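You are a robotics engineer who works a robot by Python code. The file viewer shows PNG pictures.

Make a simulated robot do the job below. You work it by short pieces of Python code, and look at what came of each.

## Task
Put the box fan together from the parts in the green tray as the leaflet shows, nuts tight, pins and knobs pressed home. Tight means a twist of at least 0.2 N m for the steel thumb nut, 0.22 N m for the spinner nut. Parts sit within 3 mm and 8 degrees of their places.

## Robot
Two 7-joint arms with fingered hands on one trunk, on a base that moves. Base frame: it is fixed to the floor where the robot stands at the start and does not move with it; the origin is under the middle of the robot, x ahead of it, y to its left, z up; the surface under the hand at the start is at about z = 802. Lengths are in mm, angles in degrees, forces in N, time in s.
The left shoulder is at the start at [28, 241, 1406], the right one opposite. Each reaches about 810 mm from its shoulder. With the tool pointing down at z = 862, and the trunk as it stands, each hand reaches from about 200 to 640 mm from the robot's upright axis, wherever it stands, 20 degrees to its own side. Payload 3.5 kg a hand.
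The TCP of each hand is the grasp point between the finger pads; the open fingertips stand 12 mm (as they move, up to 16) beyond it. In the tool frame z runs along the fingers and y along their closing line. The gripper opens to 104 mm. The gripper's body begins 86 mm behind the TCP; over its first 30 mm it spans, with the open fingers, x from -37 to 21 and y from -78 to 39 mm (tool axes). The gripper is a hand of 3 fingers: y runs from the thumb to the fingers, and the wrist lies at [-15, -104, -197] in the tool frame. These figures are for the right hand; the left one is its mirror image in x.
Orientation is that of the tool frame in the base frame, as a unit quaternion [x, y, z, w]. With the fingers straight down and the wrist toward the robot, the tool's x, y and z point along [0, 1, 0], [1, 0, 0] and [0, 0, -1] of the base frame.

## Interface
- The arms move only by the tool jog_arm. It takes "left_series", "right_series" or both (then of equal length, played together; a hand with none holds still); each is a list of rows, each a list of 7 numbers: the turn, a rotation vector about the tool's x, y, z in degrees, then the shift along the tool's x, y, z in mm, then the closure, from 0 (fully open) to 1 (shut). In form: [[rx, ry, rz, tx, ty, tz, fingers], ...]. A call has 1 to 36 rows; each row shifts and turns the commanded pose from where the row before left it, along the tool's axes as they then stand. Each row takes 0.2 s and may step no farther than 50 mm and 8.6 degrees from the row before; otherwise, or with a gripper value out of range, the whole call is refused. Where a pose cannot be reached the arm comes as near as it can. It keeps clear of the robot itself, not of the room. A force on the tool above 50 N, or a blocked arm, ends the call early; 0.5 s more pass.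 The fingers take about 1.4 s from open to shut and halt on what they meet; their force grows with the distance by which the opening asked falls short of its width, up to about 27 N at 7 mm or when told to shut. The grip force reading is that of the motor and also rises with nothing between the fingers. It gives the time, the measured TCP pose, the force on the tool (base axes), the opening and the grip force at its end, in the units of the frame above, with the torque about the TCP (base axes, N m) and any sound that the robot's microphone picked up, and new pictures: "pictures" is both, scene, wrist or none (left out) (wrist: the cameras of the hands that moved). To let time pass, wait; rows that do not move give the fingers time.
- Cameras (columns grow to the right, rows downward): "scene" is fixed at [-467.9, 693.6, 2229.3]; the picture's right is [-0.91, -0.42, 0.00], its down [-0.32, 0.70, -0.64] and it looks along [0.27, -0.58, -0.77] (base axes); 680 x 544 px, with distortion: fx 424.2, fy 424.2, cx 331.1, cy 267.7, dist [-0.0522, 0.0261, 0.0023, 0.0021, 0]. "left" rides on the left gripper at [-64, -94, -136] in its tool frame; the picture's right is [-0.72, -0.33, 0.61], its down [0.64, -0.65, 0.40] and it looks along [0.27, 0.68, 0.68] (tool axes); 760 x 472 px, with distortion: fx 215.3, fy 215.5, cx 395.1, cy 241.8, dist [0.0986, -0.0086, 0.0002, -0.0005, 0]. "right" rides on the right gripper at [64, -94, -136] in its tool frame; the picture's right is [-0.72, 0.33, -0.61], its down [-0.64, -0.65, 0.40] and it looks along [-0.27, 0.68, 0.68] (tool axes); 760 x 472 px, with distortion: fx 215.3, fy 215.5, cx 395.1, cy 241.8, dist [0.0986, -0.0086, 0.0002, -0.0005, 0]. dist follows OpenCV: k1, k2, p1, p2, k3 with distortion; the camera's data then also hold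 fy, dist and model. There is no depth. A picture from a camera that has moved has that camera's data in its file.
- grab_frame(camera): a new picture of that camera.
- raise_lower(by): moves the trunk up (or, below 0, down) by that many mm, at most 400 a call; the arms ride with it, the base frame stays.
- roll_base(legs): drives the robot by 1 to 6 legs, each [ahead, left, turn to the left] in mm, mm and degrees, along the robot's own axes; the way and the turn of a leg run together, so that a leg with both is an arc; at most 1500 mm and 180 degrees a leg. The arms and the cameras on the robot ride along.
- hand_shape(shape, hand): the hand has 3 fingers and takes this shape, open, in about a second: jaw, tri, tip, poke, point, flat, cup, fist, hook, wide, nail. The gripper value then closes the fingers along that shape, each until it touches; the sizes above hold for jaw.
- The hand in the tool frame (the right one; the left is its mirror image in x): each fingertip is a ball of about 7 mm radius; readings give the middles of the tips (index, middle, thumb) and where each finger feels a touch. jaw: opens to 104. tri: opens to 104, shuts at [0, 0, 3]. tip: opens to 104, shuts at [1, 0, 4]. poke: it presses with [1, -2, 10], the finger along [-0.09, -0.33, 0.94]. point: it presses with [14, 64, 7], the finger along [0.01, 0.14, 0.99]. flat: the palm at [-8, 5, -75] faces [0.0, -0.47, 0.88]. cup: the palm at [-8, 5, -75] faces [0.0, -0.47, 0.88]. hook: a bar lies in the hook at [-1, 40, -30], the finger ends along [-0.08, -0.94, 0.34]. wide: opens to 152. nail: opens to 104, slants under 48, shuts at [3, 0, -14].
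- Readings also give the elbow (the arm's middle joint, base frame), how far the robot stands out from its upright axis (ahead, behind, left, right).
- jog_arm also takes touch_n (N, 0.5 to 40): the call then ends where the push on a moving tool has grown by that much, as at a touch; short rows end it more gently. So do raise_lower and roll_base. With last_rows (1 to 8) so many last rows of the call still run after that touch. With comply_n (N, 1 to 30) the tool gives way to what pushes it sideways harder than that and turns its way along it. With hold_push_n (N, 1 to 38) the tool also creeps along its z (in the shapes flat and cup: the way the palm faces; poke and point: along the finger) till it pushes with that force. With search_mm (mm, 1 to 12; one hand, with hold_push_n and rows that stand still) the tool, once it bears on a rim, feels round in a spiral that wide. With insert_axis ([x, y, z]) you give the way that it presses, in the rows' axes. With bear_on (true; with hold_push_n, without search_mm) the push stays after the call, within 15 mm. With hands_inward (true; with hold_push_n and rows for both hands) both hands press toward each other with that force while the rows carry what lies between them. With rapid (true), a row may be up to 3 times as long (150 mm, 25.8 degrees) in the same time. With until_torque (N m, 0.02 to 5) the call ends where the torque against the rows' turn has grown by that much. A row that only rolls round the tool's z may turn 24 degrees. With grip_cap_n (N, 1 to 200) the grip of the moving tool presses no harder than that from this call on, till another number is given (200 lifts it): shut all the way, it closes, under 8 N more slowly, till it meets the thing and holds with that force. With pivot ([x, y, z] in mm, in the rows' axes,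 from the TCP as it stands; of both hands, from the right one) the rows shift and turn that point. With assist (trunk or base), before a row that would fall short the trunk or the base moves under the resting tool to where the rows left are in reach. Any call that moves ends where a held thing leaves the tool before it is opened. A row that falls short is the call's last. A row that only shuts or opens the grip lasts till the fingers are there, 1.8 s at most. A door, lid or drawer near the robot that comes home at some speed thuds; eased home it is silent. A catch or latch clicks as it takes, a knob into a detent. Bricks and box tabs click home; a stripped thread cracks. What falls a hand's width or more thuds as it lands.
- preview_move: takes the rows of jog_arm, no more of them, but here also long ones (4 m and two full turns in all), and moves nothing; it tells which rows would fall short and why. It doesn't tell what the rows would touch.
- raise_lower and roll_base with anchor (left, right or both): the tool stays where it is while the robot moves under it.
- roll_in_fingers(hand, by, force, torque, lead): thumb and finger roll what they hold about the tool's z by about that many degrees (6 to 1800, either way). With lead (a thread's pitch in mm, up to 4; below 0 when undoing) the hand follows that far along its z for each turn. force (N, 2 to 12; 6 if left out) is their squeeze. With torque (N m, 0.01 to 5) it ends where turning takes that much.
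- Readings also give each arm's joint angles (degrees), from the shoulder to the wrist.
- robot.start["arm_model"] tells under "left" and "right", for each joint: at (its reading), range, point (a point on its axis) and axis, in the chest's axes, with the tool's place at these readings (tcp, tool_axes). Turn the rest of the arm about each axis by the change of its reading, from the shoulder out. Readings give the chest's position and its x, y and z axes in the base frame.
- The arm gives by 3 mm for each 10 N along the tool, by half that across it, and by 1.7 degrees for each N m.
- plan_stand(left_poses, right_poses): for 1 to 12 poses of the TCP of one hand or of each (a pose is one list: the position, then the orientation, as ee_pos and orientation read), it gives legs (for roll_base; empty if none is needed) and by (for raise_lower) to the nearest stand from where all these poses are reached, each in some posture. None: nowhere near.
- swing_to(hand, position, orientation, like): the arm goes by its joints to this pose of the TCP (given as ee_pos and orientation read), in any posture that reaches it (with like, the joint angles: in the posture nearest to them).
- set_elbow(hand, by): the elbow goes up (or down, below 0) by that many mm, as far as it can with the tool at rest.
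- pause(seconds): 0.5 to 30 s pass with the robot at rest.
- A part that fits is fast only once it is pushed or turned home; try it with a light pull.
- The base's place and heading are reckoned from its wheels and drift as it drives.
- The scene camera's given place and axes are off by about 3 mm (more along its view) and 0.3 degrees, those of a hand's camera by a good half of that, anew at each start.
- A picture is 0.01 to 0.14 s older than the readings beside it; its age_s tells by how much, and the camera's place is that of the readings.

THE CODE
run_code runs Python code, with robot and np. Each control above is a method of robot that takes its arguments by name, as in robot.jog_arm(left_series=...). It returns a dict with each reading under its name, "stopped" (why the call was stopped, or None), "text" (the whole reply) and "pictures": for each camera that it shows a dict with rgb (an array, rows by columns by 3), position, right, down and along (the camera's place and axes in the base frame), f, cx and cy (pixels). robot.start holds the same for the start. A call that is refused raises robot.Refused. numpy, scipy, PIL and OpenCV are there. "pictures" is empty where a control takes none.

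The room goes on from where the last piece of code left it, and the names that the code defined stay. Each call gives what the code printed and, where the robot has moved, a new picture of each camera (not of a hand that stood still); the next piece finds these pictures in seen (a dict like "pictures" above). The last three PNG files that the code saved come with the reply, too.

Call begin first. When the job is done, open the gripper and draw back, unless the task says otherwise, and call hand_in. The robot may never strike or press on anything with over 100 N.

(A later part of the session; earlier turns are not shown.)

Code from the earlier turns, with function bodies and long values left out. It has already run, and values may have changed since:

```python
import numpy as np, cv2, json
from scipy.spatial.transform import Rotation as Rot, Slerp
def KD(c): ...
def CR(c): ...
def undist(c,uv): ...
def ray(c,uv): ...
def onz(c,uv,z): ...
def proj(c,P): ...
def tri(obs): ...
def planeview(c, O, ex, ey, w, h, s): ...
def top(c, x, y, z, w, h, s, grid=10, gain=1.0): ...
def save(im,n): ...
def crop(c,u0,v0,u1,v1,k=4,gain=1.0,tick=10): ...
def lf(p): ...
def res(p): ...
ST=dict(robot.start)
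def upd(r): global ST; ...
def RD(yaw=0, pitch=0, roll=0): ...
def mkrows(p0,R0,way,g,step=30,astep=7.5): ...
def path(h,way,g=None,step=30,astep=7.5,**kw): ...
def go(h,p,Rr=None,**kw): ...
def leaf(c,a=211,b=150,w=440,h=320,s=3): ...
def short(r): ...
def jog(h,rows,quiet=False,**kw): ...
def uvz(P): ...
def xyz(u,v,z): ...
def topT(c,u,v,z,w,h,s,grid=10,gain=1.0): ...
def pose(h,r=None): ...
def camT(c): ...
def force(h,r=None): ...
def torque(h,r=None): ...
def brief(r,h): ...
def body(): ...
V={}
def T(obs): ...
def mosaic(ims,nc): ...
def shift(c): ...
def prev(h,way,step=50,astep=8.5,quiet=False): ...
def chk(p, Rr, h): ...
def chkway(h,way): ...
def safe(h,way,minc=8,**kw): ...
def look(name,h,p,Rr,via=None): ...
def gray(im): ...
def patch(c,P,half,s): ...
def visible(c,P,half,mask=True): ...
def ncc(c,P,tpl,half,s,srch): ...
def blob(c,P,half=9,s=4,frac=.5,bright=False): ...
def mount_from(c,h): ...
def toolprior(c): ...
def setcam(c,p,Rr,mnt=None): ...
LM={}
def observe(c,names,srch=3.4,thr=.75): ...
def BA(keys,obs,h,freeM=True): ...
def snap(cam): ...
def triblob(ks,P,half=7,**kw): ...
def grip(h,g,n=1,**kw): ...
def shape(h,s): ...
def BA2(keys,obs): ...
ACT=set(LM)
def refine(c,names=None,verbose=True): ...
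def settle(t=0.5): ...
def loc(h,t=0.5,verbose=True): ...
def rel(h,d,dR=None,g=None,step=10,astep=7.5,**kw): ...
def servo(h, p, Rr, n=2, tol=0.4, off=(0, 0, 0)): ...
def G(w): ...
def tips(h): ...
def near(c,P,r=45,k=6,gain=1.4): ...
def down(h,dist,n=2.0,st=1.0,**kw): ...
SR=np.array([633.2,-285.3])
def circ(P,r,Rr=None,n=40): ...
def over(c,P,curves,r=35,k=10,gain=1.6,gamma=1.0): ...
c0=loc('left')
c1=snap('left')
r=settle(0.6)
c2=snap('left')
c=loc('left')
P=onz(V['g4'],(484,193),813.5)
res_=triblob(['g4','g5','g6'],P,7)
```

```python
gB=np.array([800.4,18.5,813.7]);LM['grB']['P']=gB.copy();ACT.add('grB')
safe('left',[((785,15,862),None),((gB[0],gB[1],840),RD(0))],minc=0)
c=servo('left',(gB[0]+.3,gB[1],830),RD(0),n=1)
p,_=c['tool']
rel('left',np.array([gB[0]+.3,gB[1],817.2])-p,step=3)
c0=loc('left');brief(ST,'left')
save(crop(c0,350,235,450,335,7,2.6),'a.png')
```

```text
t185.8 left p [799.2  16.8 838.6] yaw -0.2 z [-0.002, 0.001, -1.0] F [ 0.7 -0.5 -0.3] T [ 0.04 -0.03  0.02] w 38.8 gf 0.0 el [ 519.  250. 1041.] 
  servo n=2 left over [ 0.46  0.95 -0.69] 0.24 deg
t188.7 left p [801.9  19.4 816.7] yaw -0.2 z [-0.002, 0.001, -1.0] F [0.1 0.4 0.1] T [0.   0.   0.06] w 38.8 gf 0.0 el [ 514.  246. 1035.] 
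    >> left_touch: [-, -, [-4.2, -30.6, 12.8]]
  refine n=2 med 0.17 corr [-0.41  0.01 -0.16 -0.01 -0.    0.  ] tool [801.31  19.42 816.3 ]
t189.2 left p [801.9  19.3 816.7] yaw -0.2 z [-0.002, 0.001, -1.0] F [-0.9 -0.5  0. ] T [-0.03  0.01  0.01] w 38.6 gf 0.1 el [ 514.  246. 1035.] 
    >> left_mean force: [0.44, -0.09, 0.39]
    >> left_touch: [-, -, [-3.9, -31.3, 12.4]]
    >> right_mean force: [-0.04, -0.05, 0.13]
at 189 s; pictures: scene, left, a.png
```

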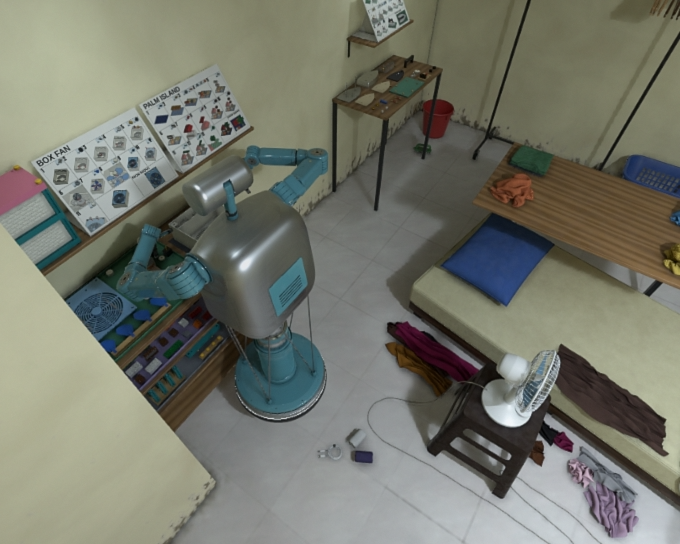

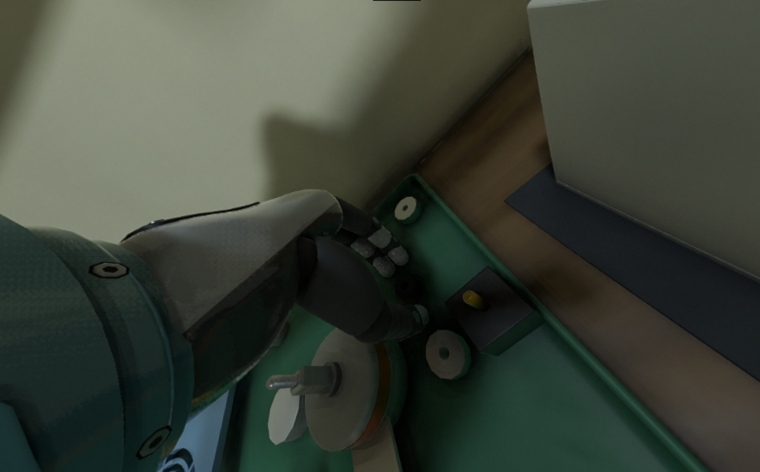

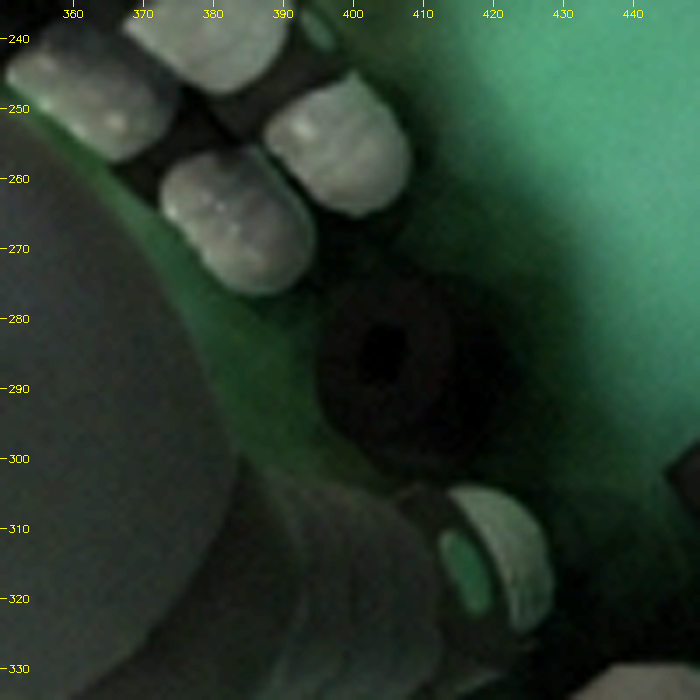

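```python
r=grip('left',1.0,grip_cap_n=6)
r=settle(0.6);brief(r,'left');tips('left')
assert 7<ST['left_grip_width']<14
r=rel('left',(0,0,24),step=6);ACT.discard('grB')
safe('left',[((790,14,862),None),((740,0,900),None),((690,-20,935),RD(-10)),((*SR,935),RD(-25)),((*SR,870),RD(-25))],minc=0)
off=np.array([-.2,-.9,0])
c=servo('left',(*SR,850),RD(-25),off=off);cr=loc('right',0);brief(ST,'left')
p,Rr=c['tool']
cv=[circ(p+Rr.apply(off+[0,0,3]),9.7),circ(p+Rr.apply(off+[0,0,3]),3.2),circ(p+Rr.apply(off+[0,0,12]),9.7),circ((*SR,834),2.5),circ((*SR,809.5),11)]
save(np.hstack([over(c,(*SR,835),cv,gain=2,gamma=.6),over(cr,(*SR,835),cv,gain=2,gamma=.6)]),'a.png')
```

```text
t191.1 left p [801.8  19.2 817. ] yaw -0.2 z [-0.002, 0.001, -1.0] F [-0.2 -0.7  1.7] T [0.02 0.01 0.01] w 11.4 gf 6.4 el [ 514.  246. 1035.] 
    >> left_mean force: [-0.31, 0.06, 1.03]
    >> left_touch: [[-7.2, 8.6, 4.8], [6.4, 6.3, 3.5], [-0.1, -7.6, 3.3]]
    >> right_mean force: [-0.11, 0.09, -0.08]
t191.7 left p [802.   19.5 816.7] yaw -0.2 z [-0.002, 0.001, -1.0] F [-0.3 -0.8  0.8] T [-0.    0.01  0.01] w 12.1 gf 6.5 el [ 514.  246. 1035.] 
    >> left_mean force: [0.2, 0.04, 1.46]
    >> left_touch: [[-8.1, 8.2, 3.7], [4.9, 5.7, 3.9], [-1.0, -9.2, 4.0]]
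    >> right_mean force: [-0.24, -0.07, 0.1]
  tips [[-9.3, 14.1, 4.0], [7.9, 11.6, 4.1], [0.6, -14.5, 3.2]]
t192.8 left p [800.8  21.1 840.6] yaw -0.2 z [-0.002, 0.001, -1.0] F [-0.1  0.5  0.3] T [ 0.03 -0.   -0.03] w 12.2 gf 5.5 el [ 521.  252. 1044.] 
    >> left_touch: [[-8.8, 9.0, 3.6], [5.2, 6.1, 3.9], [-0.7, -8.8, 3.0]]
t197.3 left p [ 635.1 -286.5  869.2] yaw -25.0 z [-0.003, -0.002, -1.0] F [-0.7  0.5  0.1] T [0.03 0.03 0.01] w 10.9 gf 5.6 el [ 518.   49. 1090.] 
    >> left_touch: [[-8.3, 9.6, 4.7], [5.9, 5.4, 5.0], [-1.6, -9.8, 2.7]]
  servo n=5 left over [ 0.22  0.38 -0.41] 0.06 deg
  refine n=3 med 0.22 corr [-0.43 -0.53  0.25  0.01  0.06 -0.02] tool [ 659.93 -418.68  949.07]
t199.9 left p [ 634.4 -284.6  850.3] yaw -25.0 z [-0.004, -0.005, -1.0] F [-0.1 -0.2  0. ] T [ 0.04  0.02 -0.05] w 10.2 gf 5.7 el [ 509.   49. 1076.] 
    >> left_mean force: [-0.14, 0.09, -0.19]
    >> left_touch: [[-8.2, 9.0, 4.4], [6.2, 6.1, 3.7], [-1.1, -8.7, 2.2]]
    >> right_mean force: [0.14, -0.18, 0.11]
at 200 s; pictures: scene, left, a.png
```

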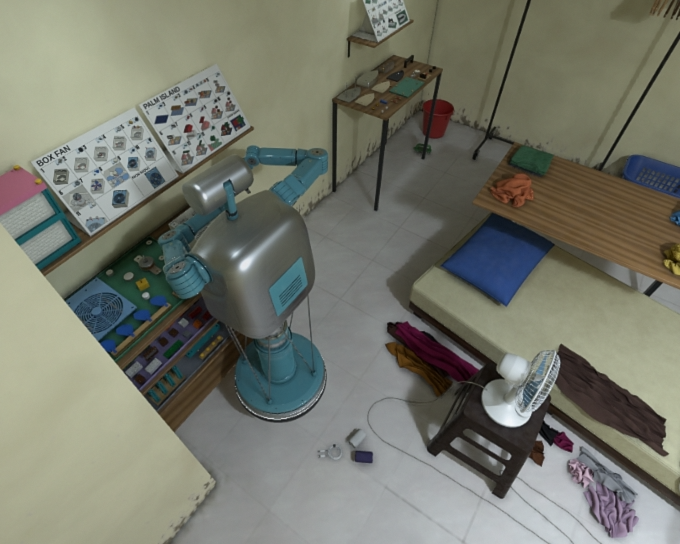

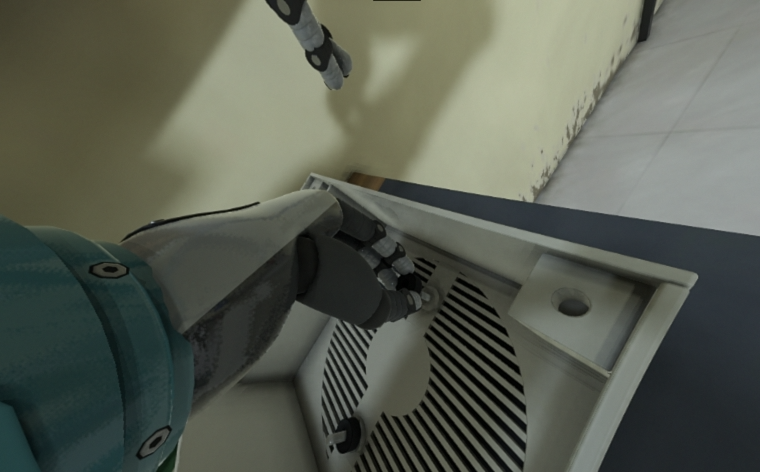

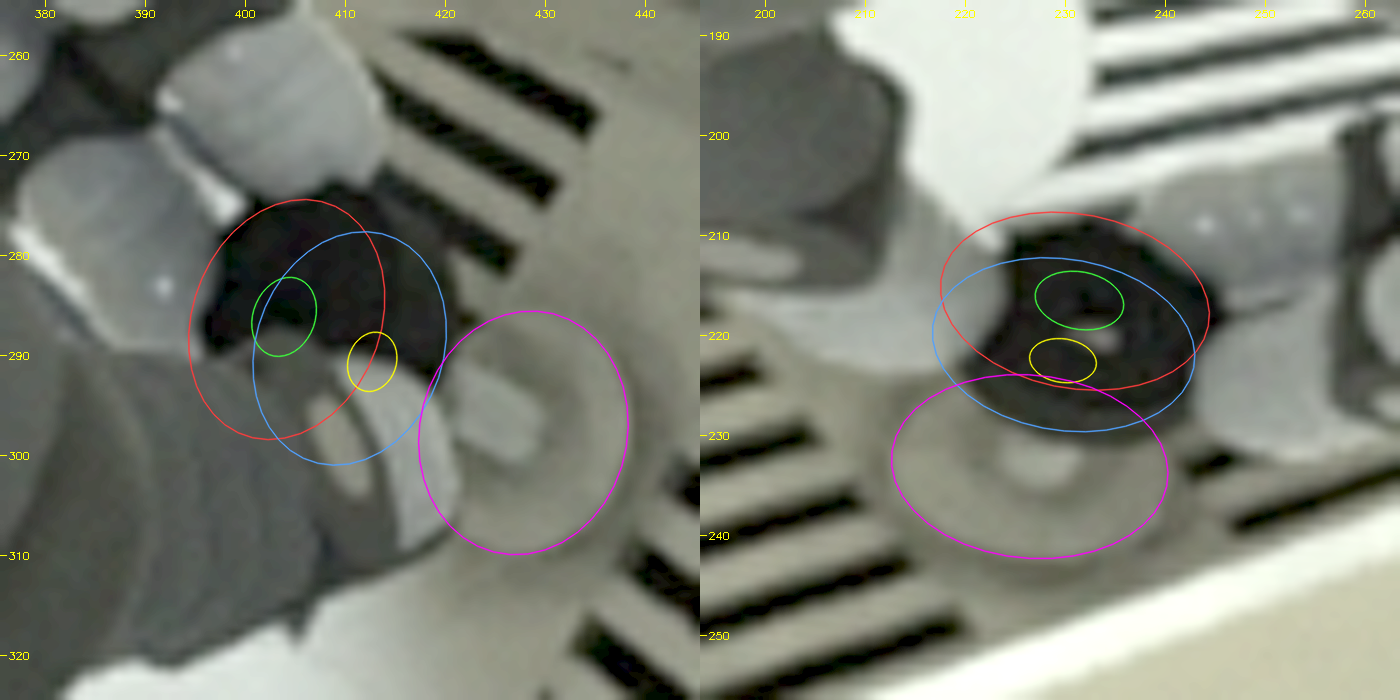

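```python
off=np.array([-1.6,1.0,0])
c=servo('left',(*SR,849),RD(-25),off=off);cr=loc('right',0);brief(ST,'left')
p,Rr=c['tool']
cv=[circ(p+Rr.apply(off+[0,0,3]),9.7),circ(p+Rr.apply(off+[0,0,3]),3.2),circ(p+Rr.apply(off+[0,0,12]),9.7),circ((*SR,834),2.5),circ((*SR,809.5),11)]
save(np.hstack([over(c,(*SR,835),cv,gain=2,gamma=.6),over(cr,(*SR,835),cv,gain=2,gamma=.6)]),'a.png')
```

```text
servo n=5 left over [-0.02 -0.02 -0.06] 0.08 deg
  refine n=3 med 0.19 corr [-0.21 -0.43  0.19 -0.01  0.03 -0.02] tool [ 660.14 -418.57  949.07]
t201.7 left p [ 634.2 -281.8  849. ] yaw -25.0 z [-0.004, -0.005, -1.0] F [ 0.5  2.  -0.7] T [ 0.    0.   -0.02] w 10.2 gf 5.9 el [ 511.   51. 1076.] 
    >> left_mean force: [0.18, -0.05, 0.03]
    >> left_touch: [[-8.6, 8.9, 3.6], [6.2, 6.0, 4.1], [-0.3, -8.5, 3.3]]
    >> right_mean force: [0.07, 0.19, -0.18]
at 202 s; pictures: scene, a.png
```

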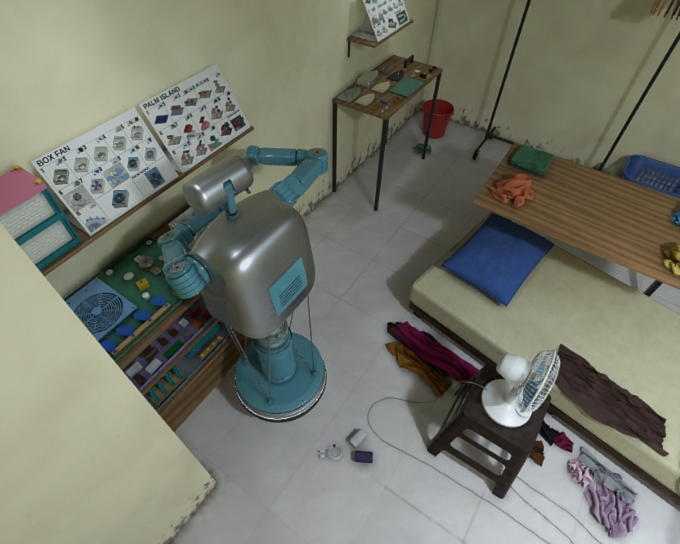

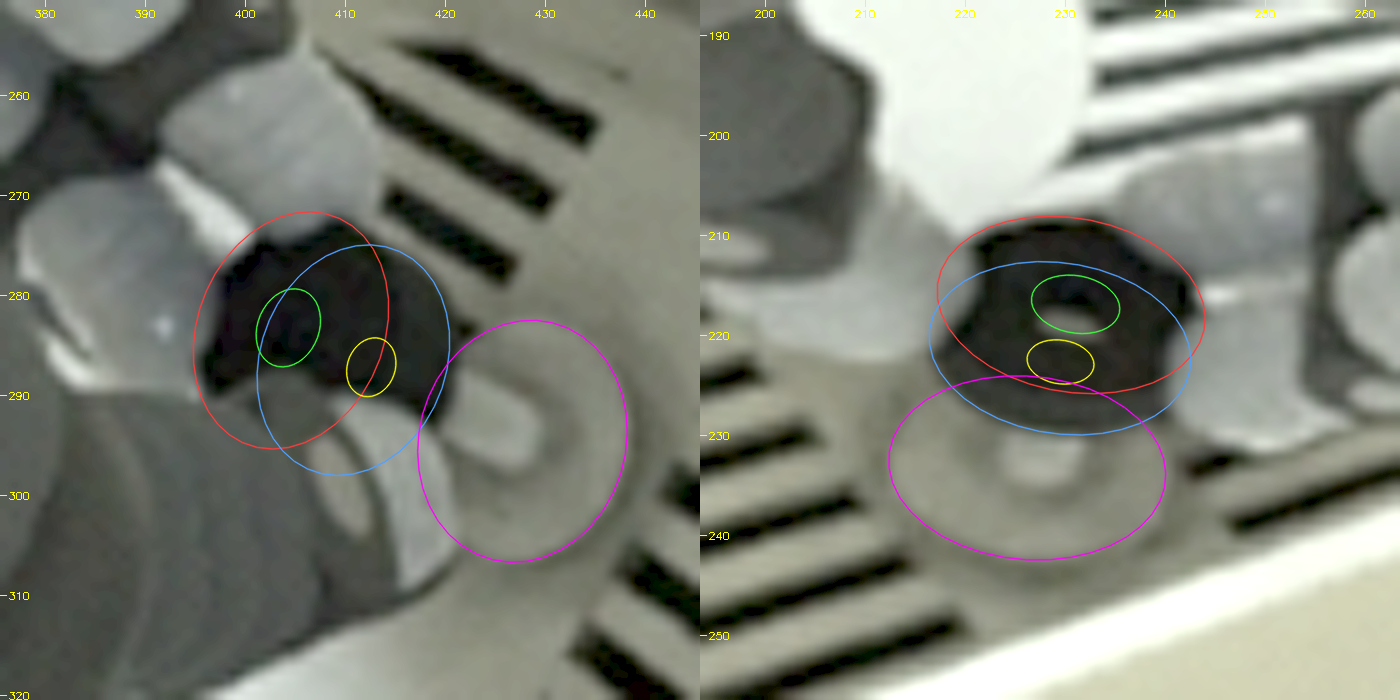

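```python
r=down('left',32,3.0,1.0)
r=settle();brief(r,'left')
c=loc('left',0);cr=loc('right',0)
p,Rr=c['tool']
if p[2]<823.5:
    grip('left',G(32))
    rel('left',(0,0,45),step=15)
    c=loc('left');cr=loc('right',0)
cv=[circ((*SR,818.5),9.7),circ((*SR,809.5),9.7),circ((*SR,834),2.5),circ((*SR,809),11)]
save(np.hstack([over(c,(*SR,820),cv,gain=2,gamma=.6),over(cr,(*SR,820),cv,gain=2,gamma=.6)]),'a.png')
```

```text
t208.3 left p [ 634.1 -282.8  822.4] yaw -25.0 z [-0.004, -0.005, -1.0] F [0.3 0.4 2.1] T [-0.02 -0.01  0.03] w 10.5 gf 6.1 el [ 499.   48. 1055.] STOP:stopped in row 30 (left hand): the force on the tool changed by as much as was asked; the commanded pose now lies on the row's line, as far along as the tool got
    >> left_touch: [[-7.9, 8.5, 4.3], [6.2, 6.6, 4.0], [-0.5, -9.1, 2.6]]
    >> stopped in row 30 (left hand): the force on the tool changed by as much as was asked; the commanded pose now lies on the row's line, as far along as the tool got
t208.8 left p [ 634.1 -282.8  822.4] yaw -25.0 z [-0.004, -0.005, -1.0] F [ 0.4 -0.4  1.4] T [0.02 0.01 0.02] w 10.5 gf 6.0 el [ 499.   48. 1055.] 
    >> left_mean force: [-0.07, 0.13, 1.12]
    >> left_touch: [[-7.4, 7.8, 4.5], [6.2, 6.2, 4.1], [-0.9, -9.9, 2.5]]
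    >> right_mean force: [-0.09, -0.05, 0.21]
  refine n=7 med 0.21 corr [-0.55 -0.96 -0.22 -0.03  0.29 -0.  ] tool [ 633.12 -283.61  821.99]
  refine n=3 med 0.31 corr [-1.17 -0.8   0.51  0.05  0.08  0.01] tool [ 659.19 -418.94  949.43]
t210.2 left p [ 634.1 -282.8  822. ] yaw -25.0 z [-0.004, -0.005, -1.0] F [-0.4 -1.3 -1.2] T [-0.02 -0.02  0.04] w 30.8 gf 0.0 el [ 499.   48. 1055.] 
    >> left_mean force: [0.09, -0.15, 0.49]
    >> right_mean force: [-0.01, 0.01, 0.0]
t211.1 left p [ 633.7 -282.2  867.3] yaw -25.0 z [-0.004, -0.005, -1.0] F [-0.1 -0.1  0.4] T [ 0.02 -0.01  0.02] w 30.8 gf 0.1 el [ 510.   52. 1069.] 
  refine n=6 med 0.18 corr [-0.49 -1.    0.22 -0.11  0.09 -0.02] tool [ 633.04 -283.62  867.29]
  refine n=6 med 0.39 corr [ 0.03 -0.28 -0.08 -0.04 -0.01 -0.  ] tool [ 660.39 -418.42  948.74]
at 212 s; pictures: scene, left, a.png
```

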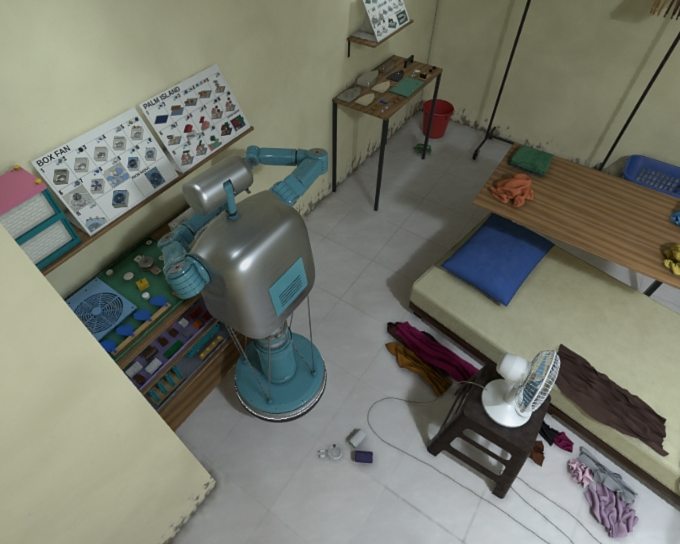

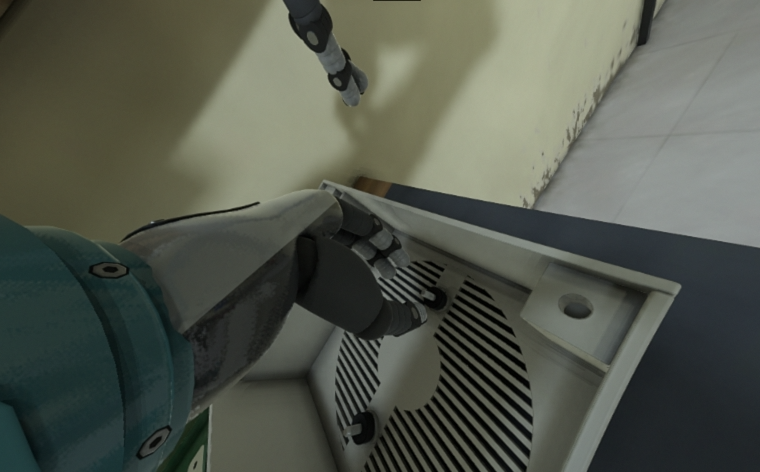

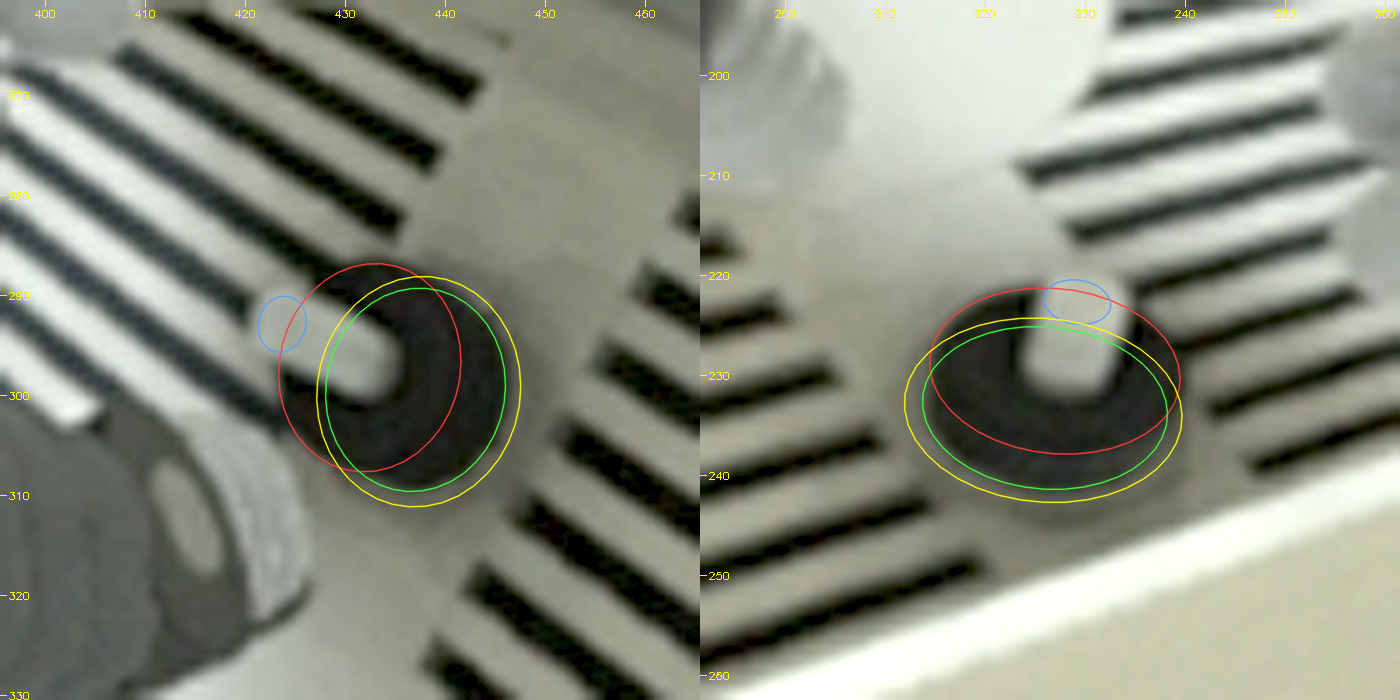

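```python
safe('left',[((634,-284,940),None),((680,-20,940),RD(-10)),((735,100,935),RD(10))])
V['m1']=loc('left')
MC=(LM['motF']['P']+LM['motB']['P'])/2;print(MC)
def sq(P,a,b,ang=0,Rr=None):
    Q=np.array([[a,b,0],[a,-b,0],[-a,-b,0],[-a,b,0],[a,b,0.]]);Q=Rot.from_euler('z',ang,degrees=True).apply(Q)
    Q=np.concatenate([np.linspace(Q[i],Q[i+1],8) for i in range(4)])
    return np.array(P)+(Rr.apply(Q) if Rr is not None else Q)
cv=[circ((*MC[:2],842),30),circ((*MC[:2],820),32),sq((*MC[:2],864),5,5),circ((*MC[:2],880),3),sq((*MC[:2],820),77.5,16,.6)]
save(mosaic([over(V[k],(*MC[:2],845),cv,r=r_,k=int(360/r_),gain=1.5,gamma=.8) for k,r_ in(('h4',60),('l2',45),('g4',180),('m1',60))],2),'a.png')
```

```text
t215.5 left p [734.  100.2 935.5] yaw 10.3 z [-0.002, 0.001, -1.0] F [-0.3  0.  -0.3] T [-0.   -0.03 -0.03] w 30.8 gf 0.1 el [ 505.  350. 1121.] 
  refine n=4 med 0.19 corr [ 0.03 -0.02  0.31 -0.03 -0.02 -0.01] tool [733.7  100.18 936.04]
[761.24  77.47 819.99]
at 216 s; pictures: scene, left, a.png
```

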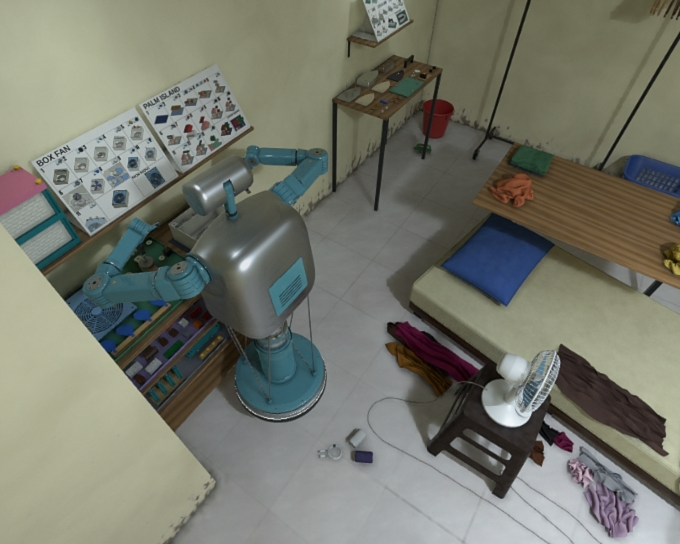

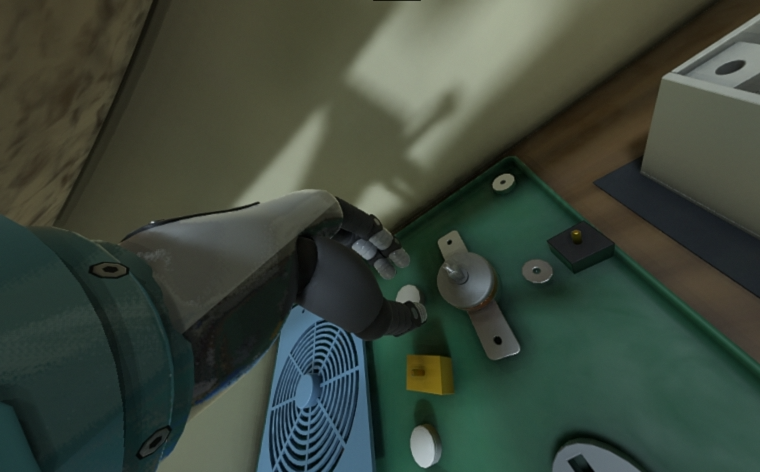

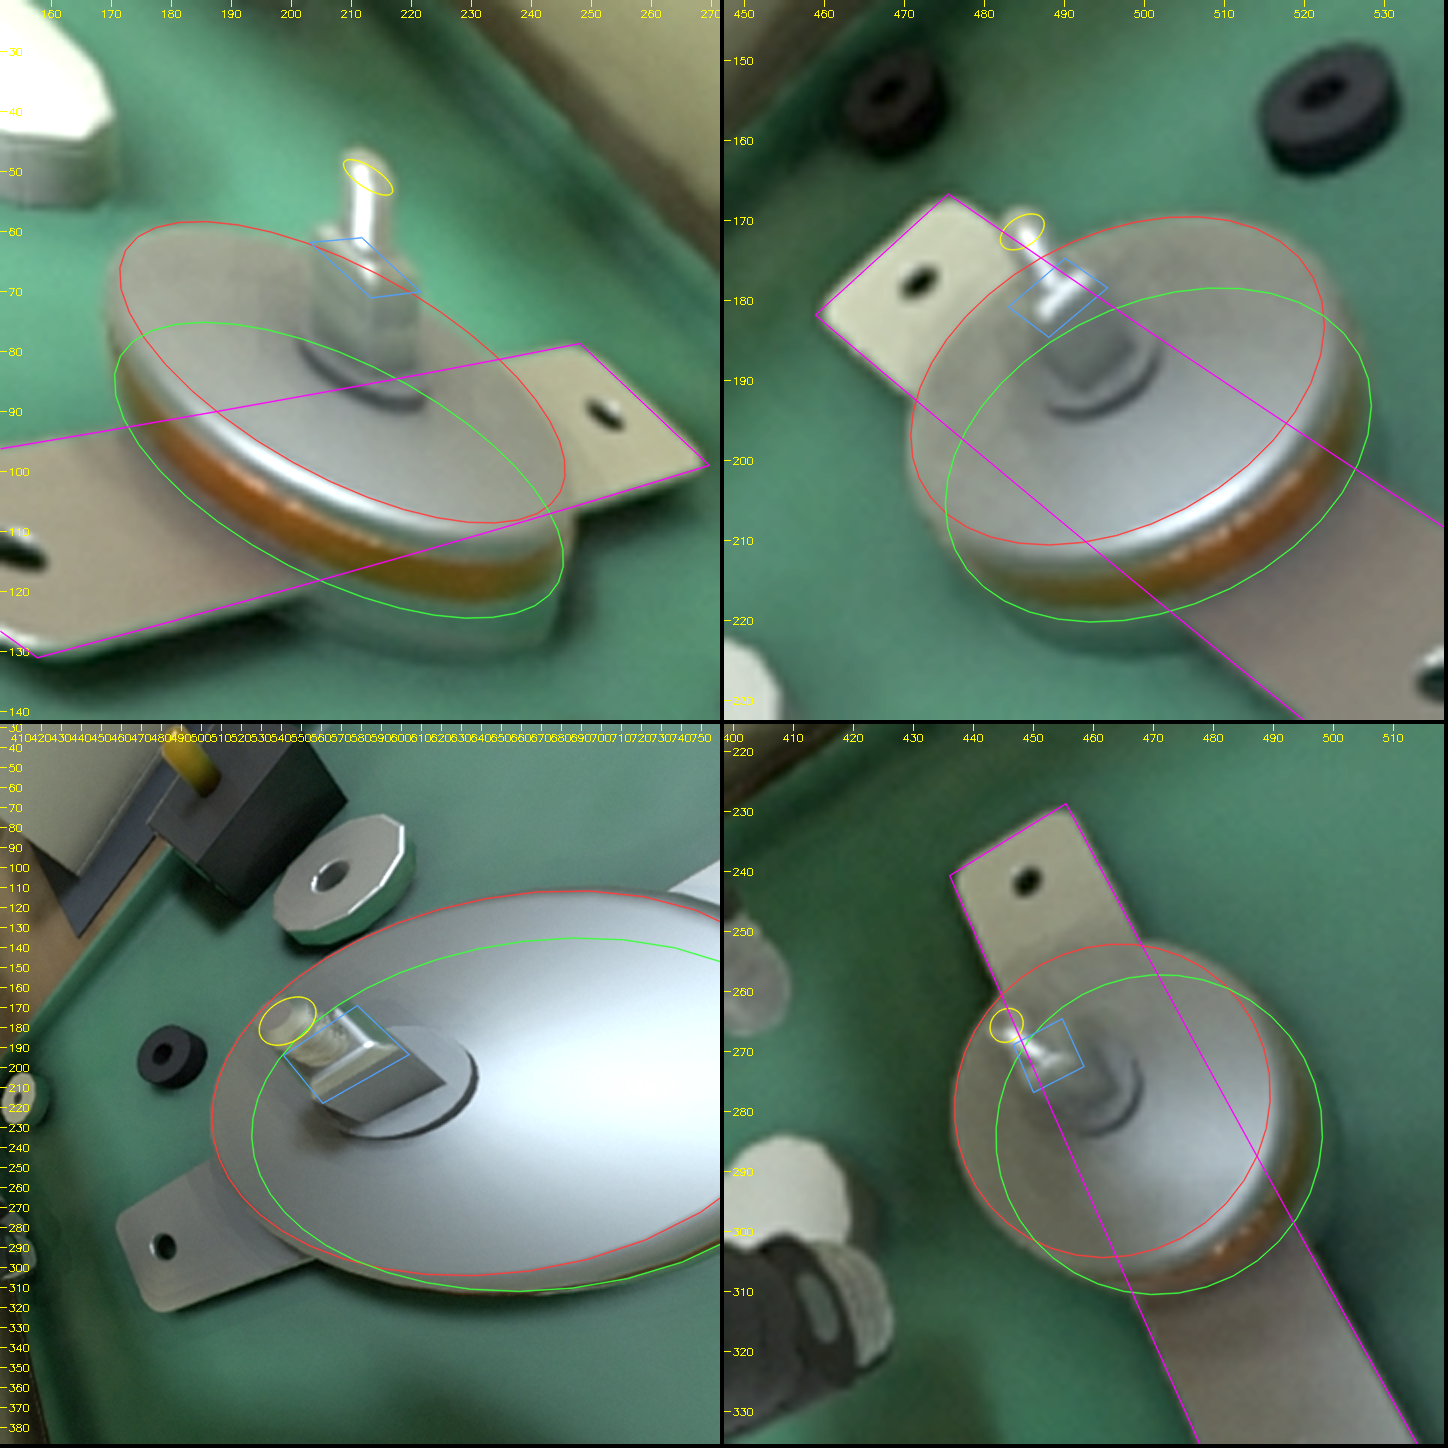

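```python
r=upd(robot.set_elbow(hand='left',by=-70));brief(r,'left')
Rm=RD(30)
safe('left',[((755,77,915),Rm)],g=G(88))
safe('left',[((MC[0],MC[1],870),Rm)],step=12)
c=servo('left',(MC[0],MC[1],862),Rm,n=1)
p,_=c['tool']
rel('left',np.array([MC[0],MC[1],835])-p,step=6)
c0=loc('left');tips('left')
```

```text
t217.1 left p [734.  100.1 935.6] yaw 10.3 z [-0.003, 0.002, -1.0] F [-0.5  0.1  0.2] T [ 0.   -0.01 -0.02] w 30.8 gf 0.1 el [ 492.  327. 1050.] 
Traceback (most recent call last):
  File "code47", line 4, in <module>
    safe('left',[((755,77,915),Rm)],g=G(88))
    ~~~~^^^^^^^^^^^^^^^^^^^^^^^^^^^^^^^^^^^^
  File "code19", line 22, in safe
    if m<minc: raise Exception('clearance %.0f'%m)
               ^^^^^^^^^^^^^^^^^^^^^^^^^^^^^^^^^^^
Exception: clearance 8
at 217 s; pictures: scene
```

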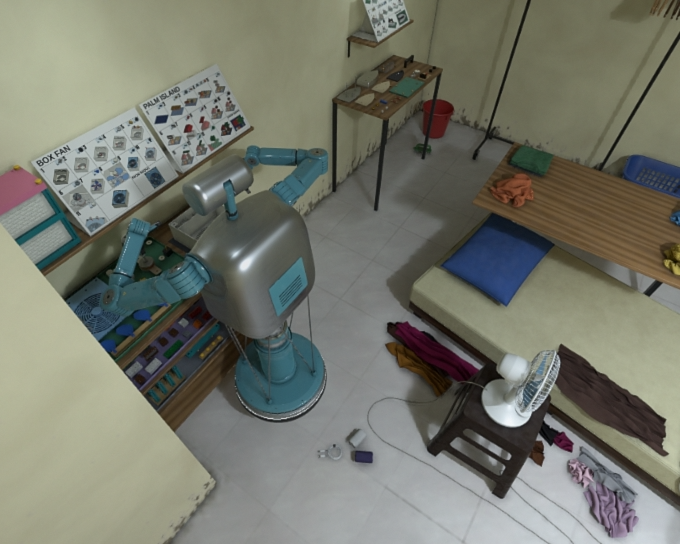

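```python
def line(a,b,n=60): return np.linspace(np.array(a,float),np.array(b,float),n)
def overfull(c,curves,k=1,gain=1.2):
    im=cv2.resize(np.clip(c['rgb']*float(gain),0,255).astype(np.uint8),None,fx=k,fy=k,interpolation=cv2.INTER_CUBIC)
    cols=[(255,60,60),(60,255,60),(80,160,255),(255,255,0),(255,0,255),(0,255,255)]
    for i,C in enumerate(curves):
        q=(proj(c,np.array(C,float))+.5)*k;q=q[~np.isnan(q).any(1)]
        if len(q)>1: cv2.polylines(im,[np.round(q*8).astype(np.int32)],False,cols[i%6],1,cv2.LINE_AA,3)
    return im
cv=[line((720,-600,1118),(720,500,1118),200),line((720,-600,1140),(720,500,1140),200),line((922,-400,802),(922,500,802))]
save(mosaic([overfull(V[k],cv) for k in('h4','l1','l8','h9','l2','h1')],2),'a.png')
```

```text
at 217 s; pictures: a.png
```

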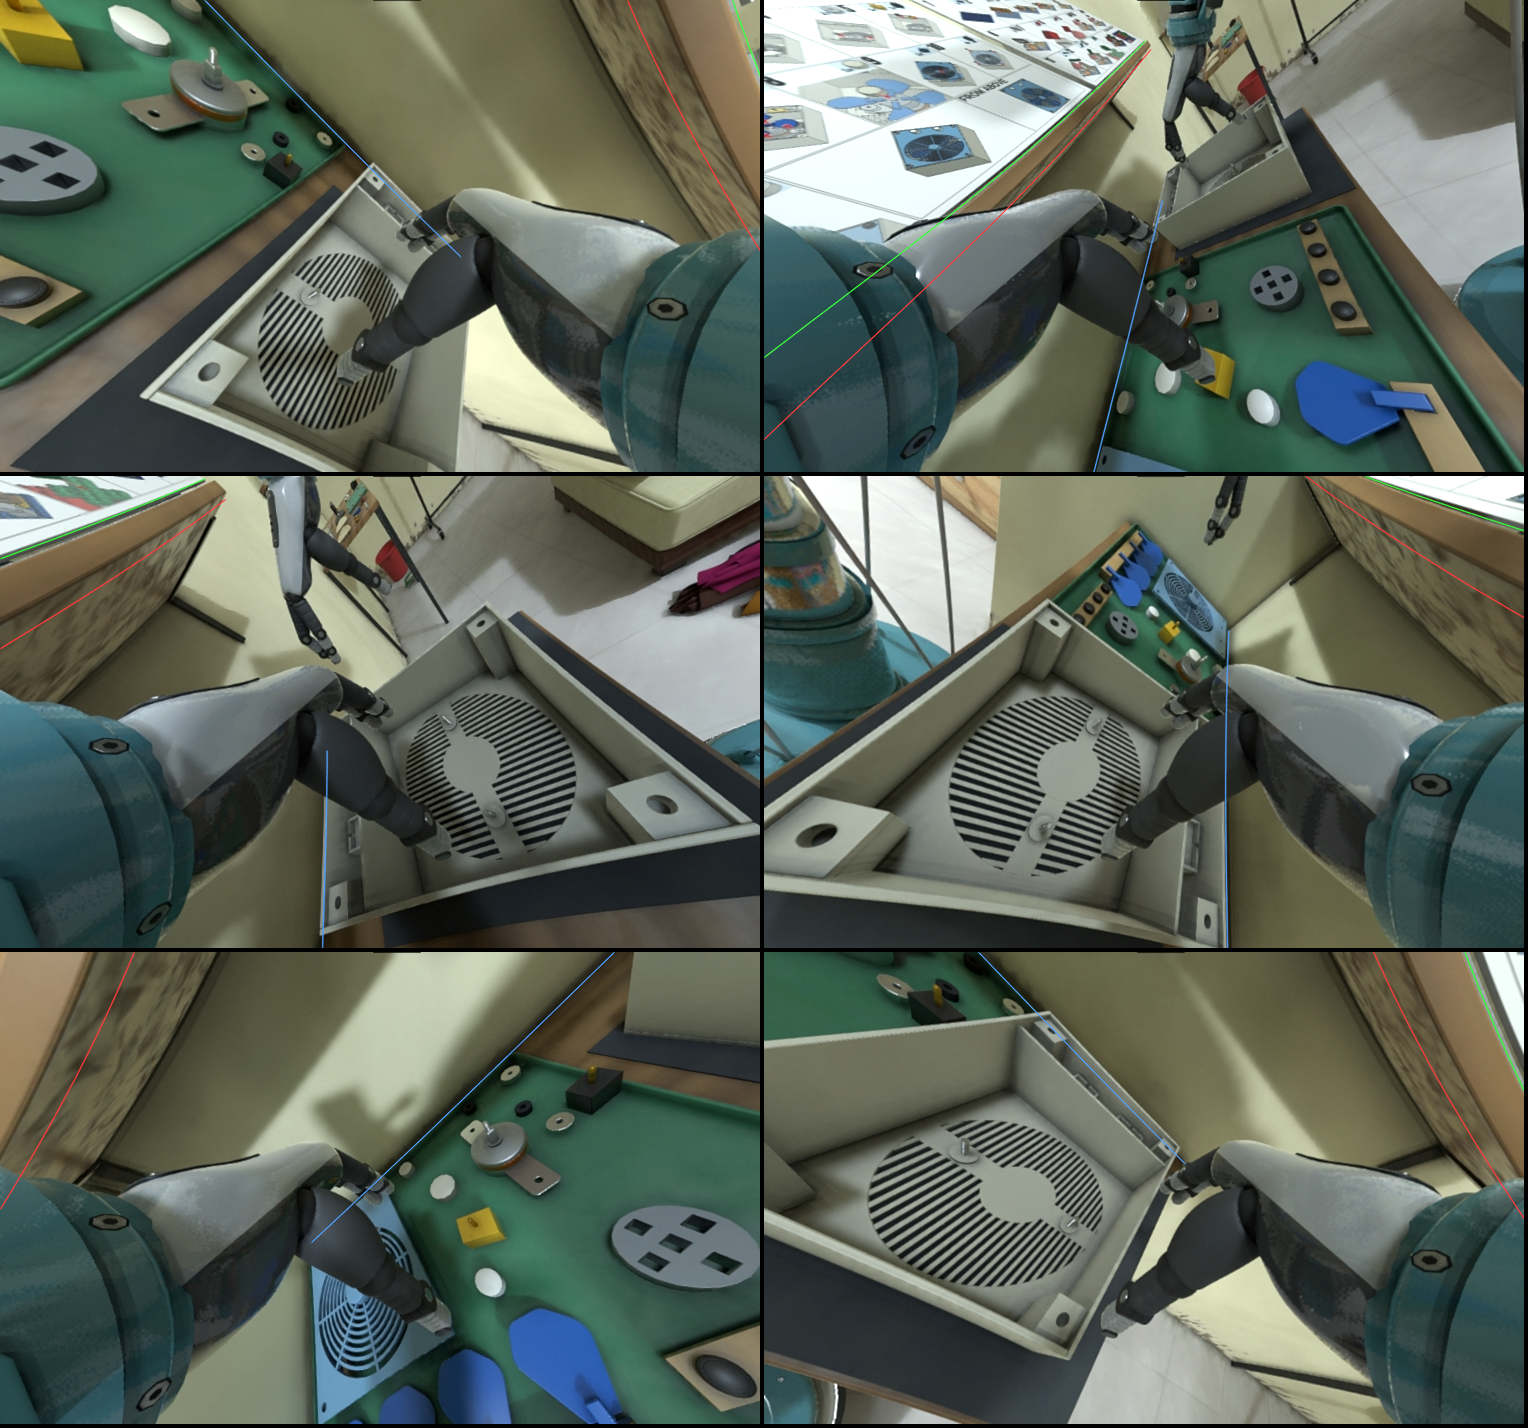

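```python
def fitedge(obs):
    A=[];b=[]
    for k,uv in obs:
        c=V[k];d=ray(c,uv);n=np.array([-d[2],d[0]]);n/=np.linalg.norm(n);A.append(n);b.append(n@c['position'][[0,2]])
    x=np.linalg.lstsq(np.array(A),np.array(b),rcond=None)[0];return x,np.array(A)@x-b
print(fitedge([('h4',(657,0)),('h4',(758,205)),('l8',(2,138)),('l2',(103,1)),('l2',(1,208)),('h1',(640,1)),('h9',(758,106))]))
save(np.hstack([crop(V['l1'],180,0,480,230,3),crop(V['l1'],180,0,480,230,3)[:,:10]]),'a.png')
safe('right',[((640,-400,990),RD(70,20))])
cr=snap('right');p,Rr=pose('left')
im=planeview(cr,p+[-80,0,150],[-1,0,0],[0,0,-1],500,400,2.4)
for a in range(-250,251,50):
    for b in range(-200,201,50): cv2.circle(im,(int(600+(a+20)*2.4),int(480+b*2.4)),2,(255,0,0),-1)
cv2.circle(im,(int(600-80*2.4),int(480+150*2.4)),5,(255,255,0),1)
save(im,'b.png')
```

```text
(array([ 716.85, 1124.05]), array([-0.07, -0.59, -0.28,  1.82,  1.12, -1.17, -0.84]))
t219.1 right p [ 639.5 -400.1  991.2] yaw 69.9 z [0.12, 0.324, -0.938] F [ 0.8 -0.8  0.3] T [ 0.02 -0.04  0.  ] w 103.4 gf 0.0 el [ 317. -592. 1133.]
at 219 s; pictures: scene, right, a.png, b.png
```

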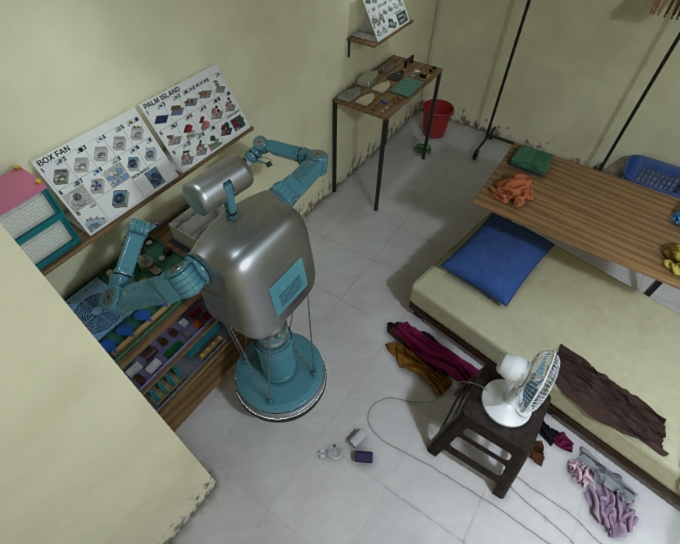

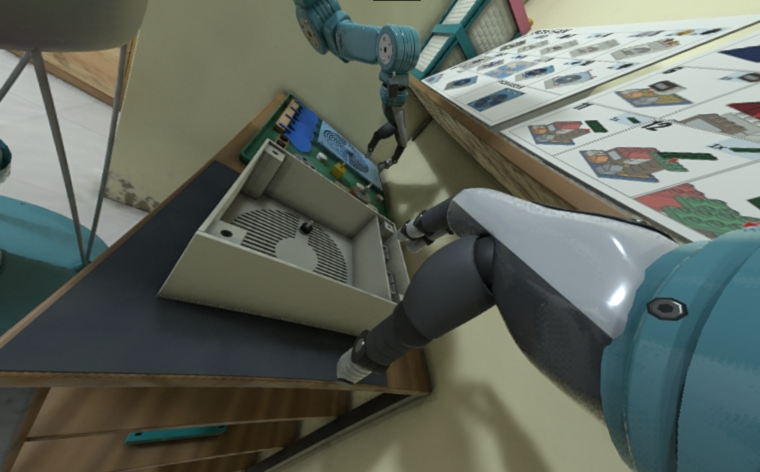

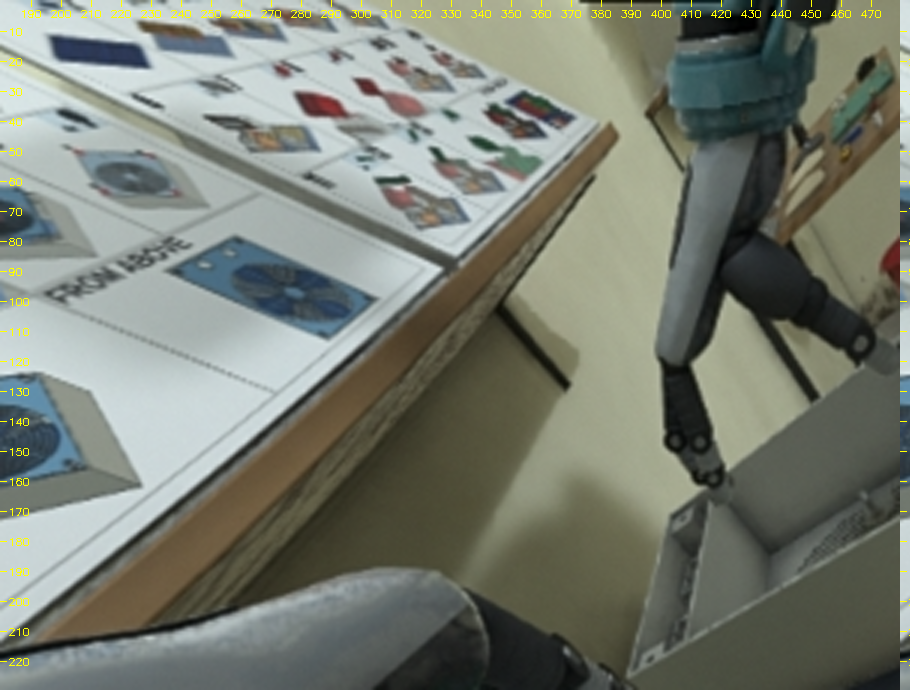

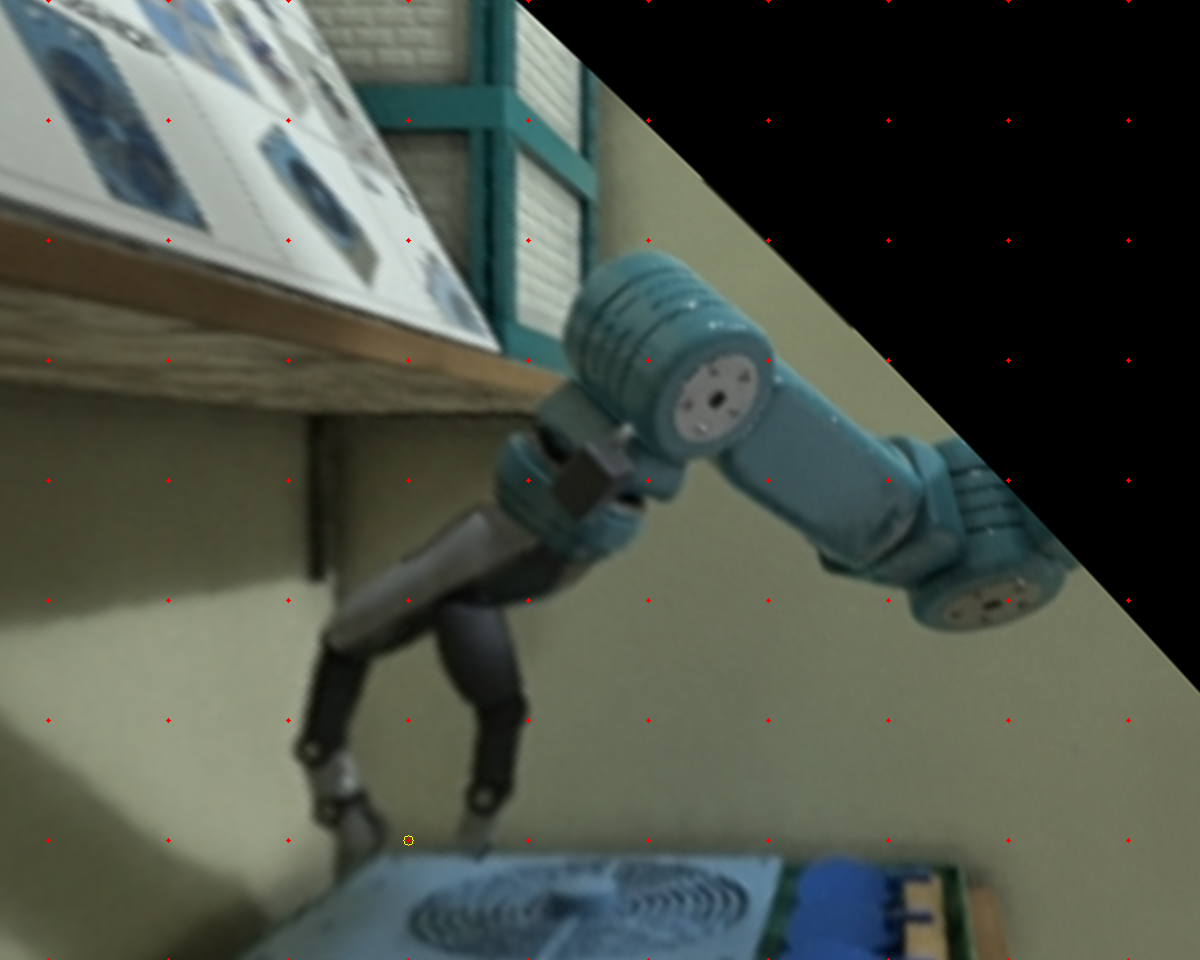

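```python
def chk(p,Rr,h):
    sx=1 if h=='right' else -1
    sp=[((-15*sx,-104,-197),50),((-12*sx,-68,-148),38),((64*sx,-94,-136),22),((-5*sx,-20,-110),30),((0,25,-80),20),((0,50,-30),18)]
    m=1e9
    for q,rad in sp:
        P=np.array(p)+Rr.apply(q)
        d=np.hypot(max(0,716-P[0]),max(0,1123-P[2]))-rad
        m=min(m,d,505-P[1]-rad,921-P[0]-rad)
    return m
def safe(h,way,minc=3,**kw):
    m=chkway(h,way)
    if m<minc: raise Exception('clearance %.0f'%m)
    if not prev(h,way): raise Exception('reach')
    return path(h,way,**kw)
safe('right',[((660,-410,950),RD(25))])
Rm=RD(30)
safe('left',[((755,77,915),Rm)],g=G(88))
safe('left',[((MC[0],MC[1],870),Rm)],step=12)
c=servo('left',(MC[0],MC[1],862),Rm,n=1)
p,_=c['tool']
rel('left',np.array([MC[0],MC[1],835])-p,step=6)
c0=loc('left');tips('left')
```

```text
t220.8 right p [ 658.2 -410.1  949.9] yaw 25.2 z [-0.005, -0.002, -1.0] F [-0.1  0.8 -0.5] T [-0.01  0.04  0.01] w 103.4 gf 0.0 el [ 320. -589. 1140.] 
t221.8 left p [753.9  76.5 916.1] yaw 29.9 z [0.004, 0.0, -1.0] F [ 0.3 -0.6 -0.5] T [-0.03  0.   -0.02] w 88.3 gf 0.1 el [ 513.  266. 1036.] 
t223.1 left p [760.8  78.1 868.7] yaw 30.5 z [0.001, 0.002, -1.0] F [-0.2  0.5  0. ] T [-0.01 -0.02 -0.01] w 88.4 gf 0.0 el [ 502.  261. 1020.] 
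  servo n=3 left over [ 0.18 -0.15 -0.91] 0.52 deg
t226.0 left p [762.1  76.6 835.2] yaw 29.8 z [-0.003, -0.003, -1.0] F [ 0.5  1.1 -1.4] T [ 0.01 -0.01 -0.01] w 88.4 gf 0.0 el [ 498.  262. 1014.] 
  refine n=3 med 0.10 corr [ 0.19 -0.1   0.13 -0.01 -0.02 -0.02] tool [762.09  77.15 834.91]
  tips [[-9.6, 51.4, 4.0], [8.4, 50.3, 4.3], [0.7, -52.5, 2.8]]
at 226 s; pictures: scene, right, left
```

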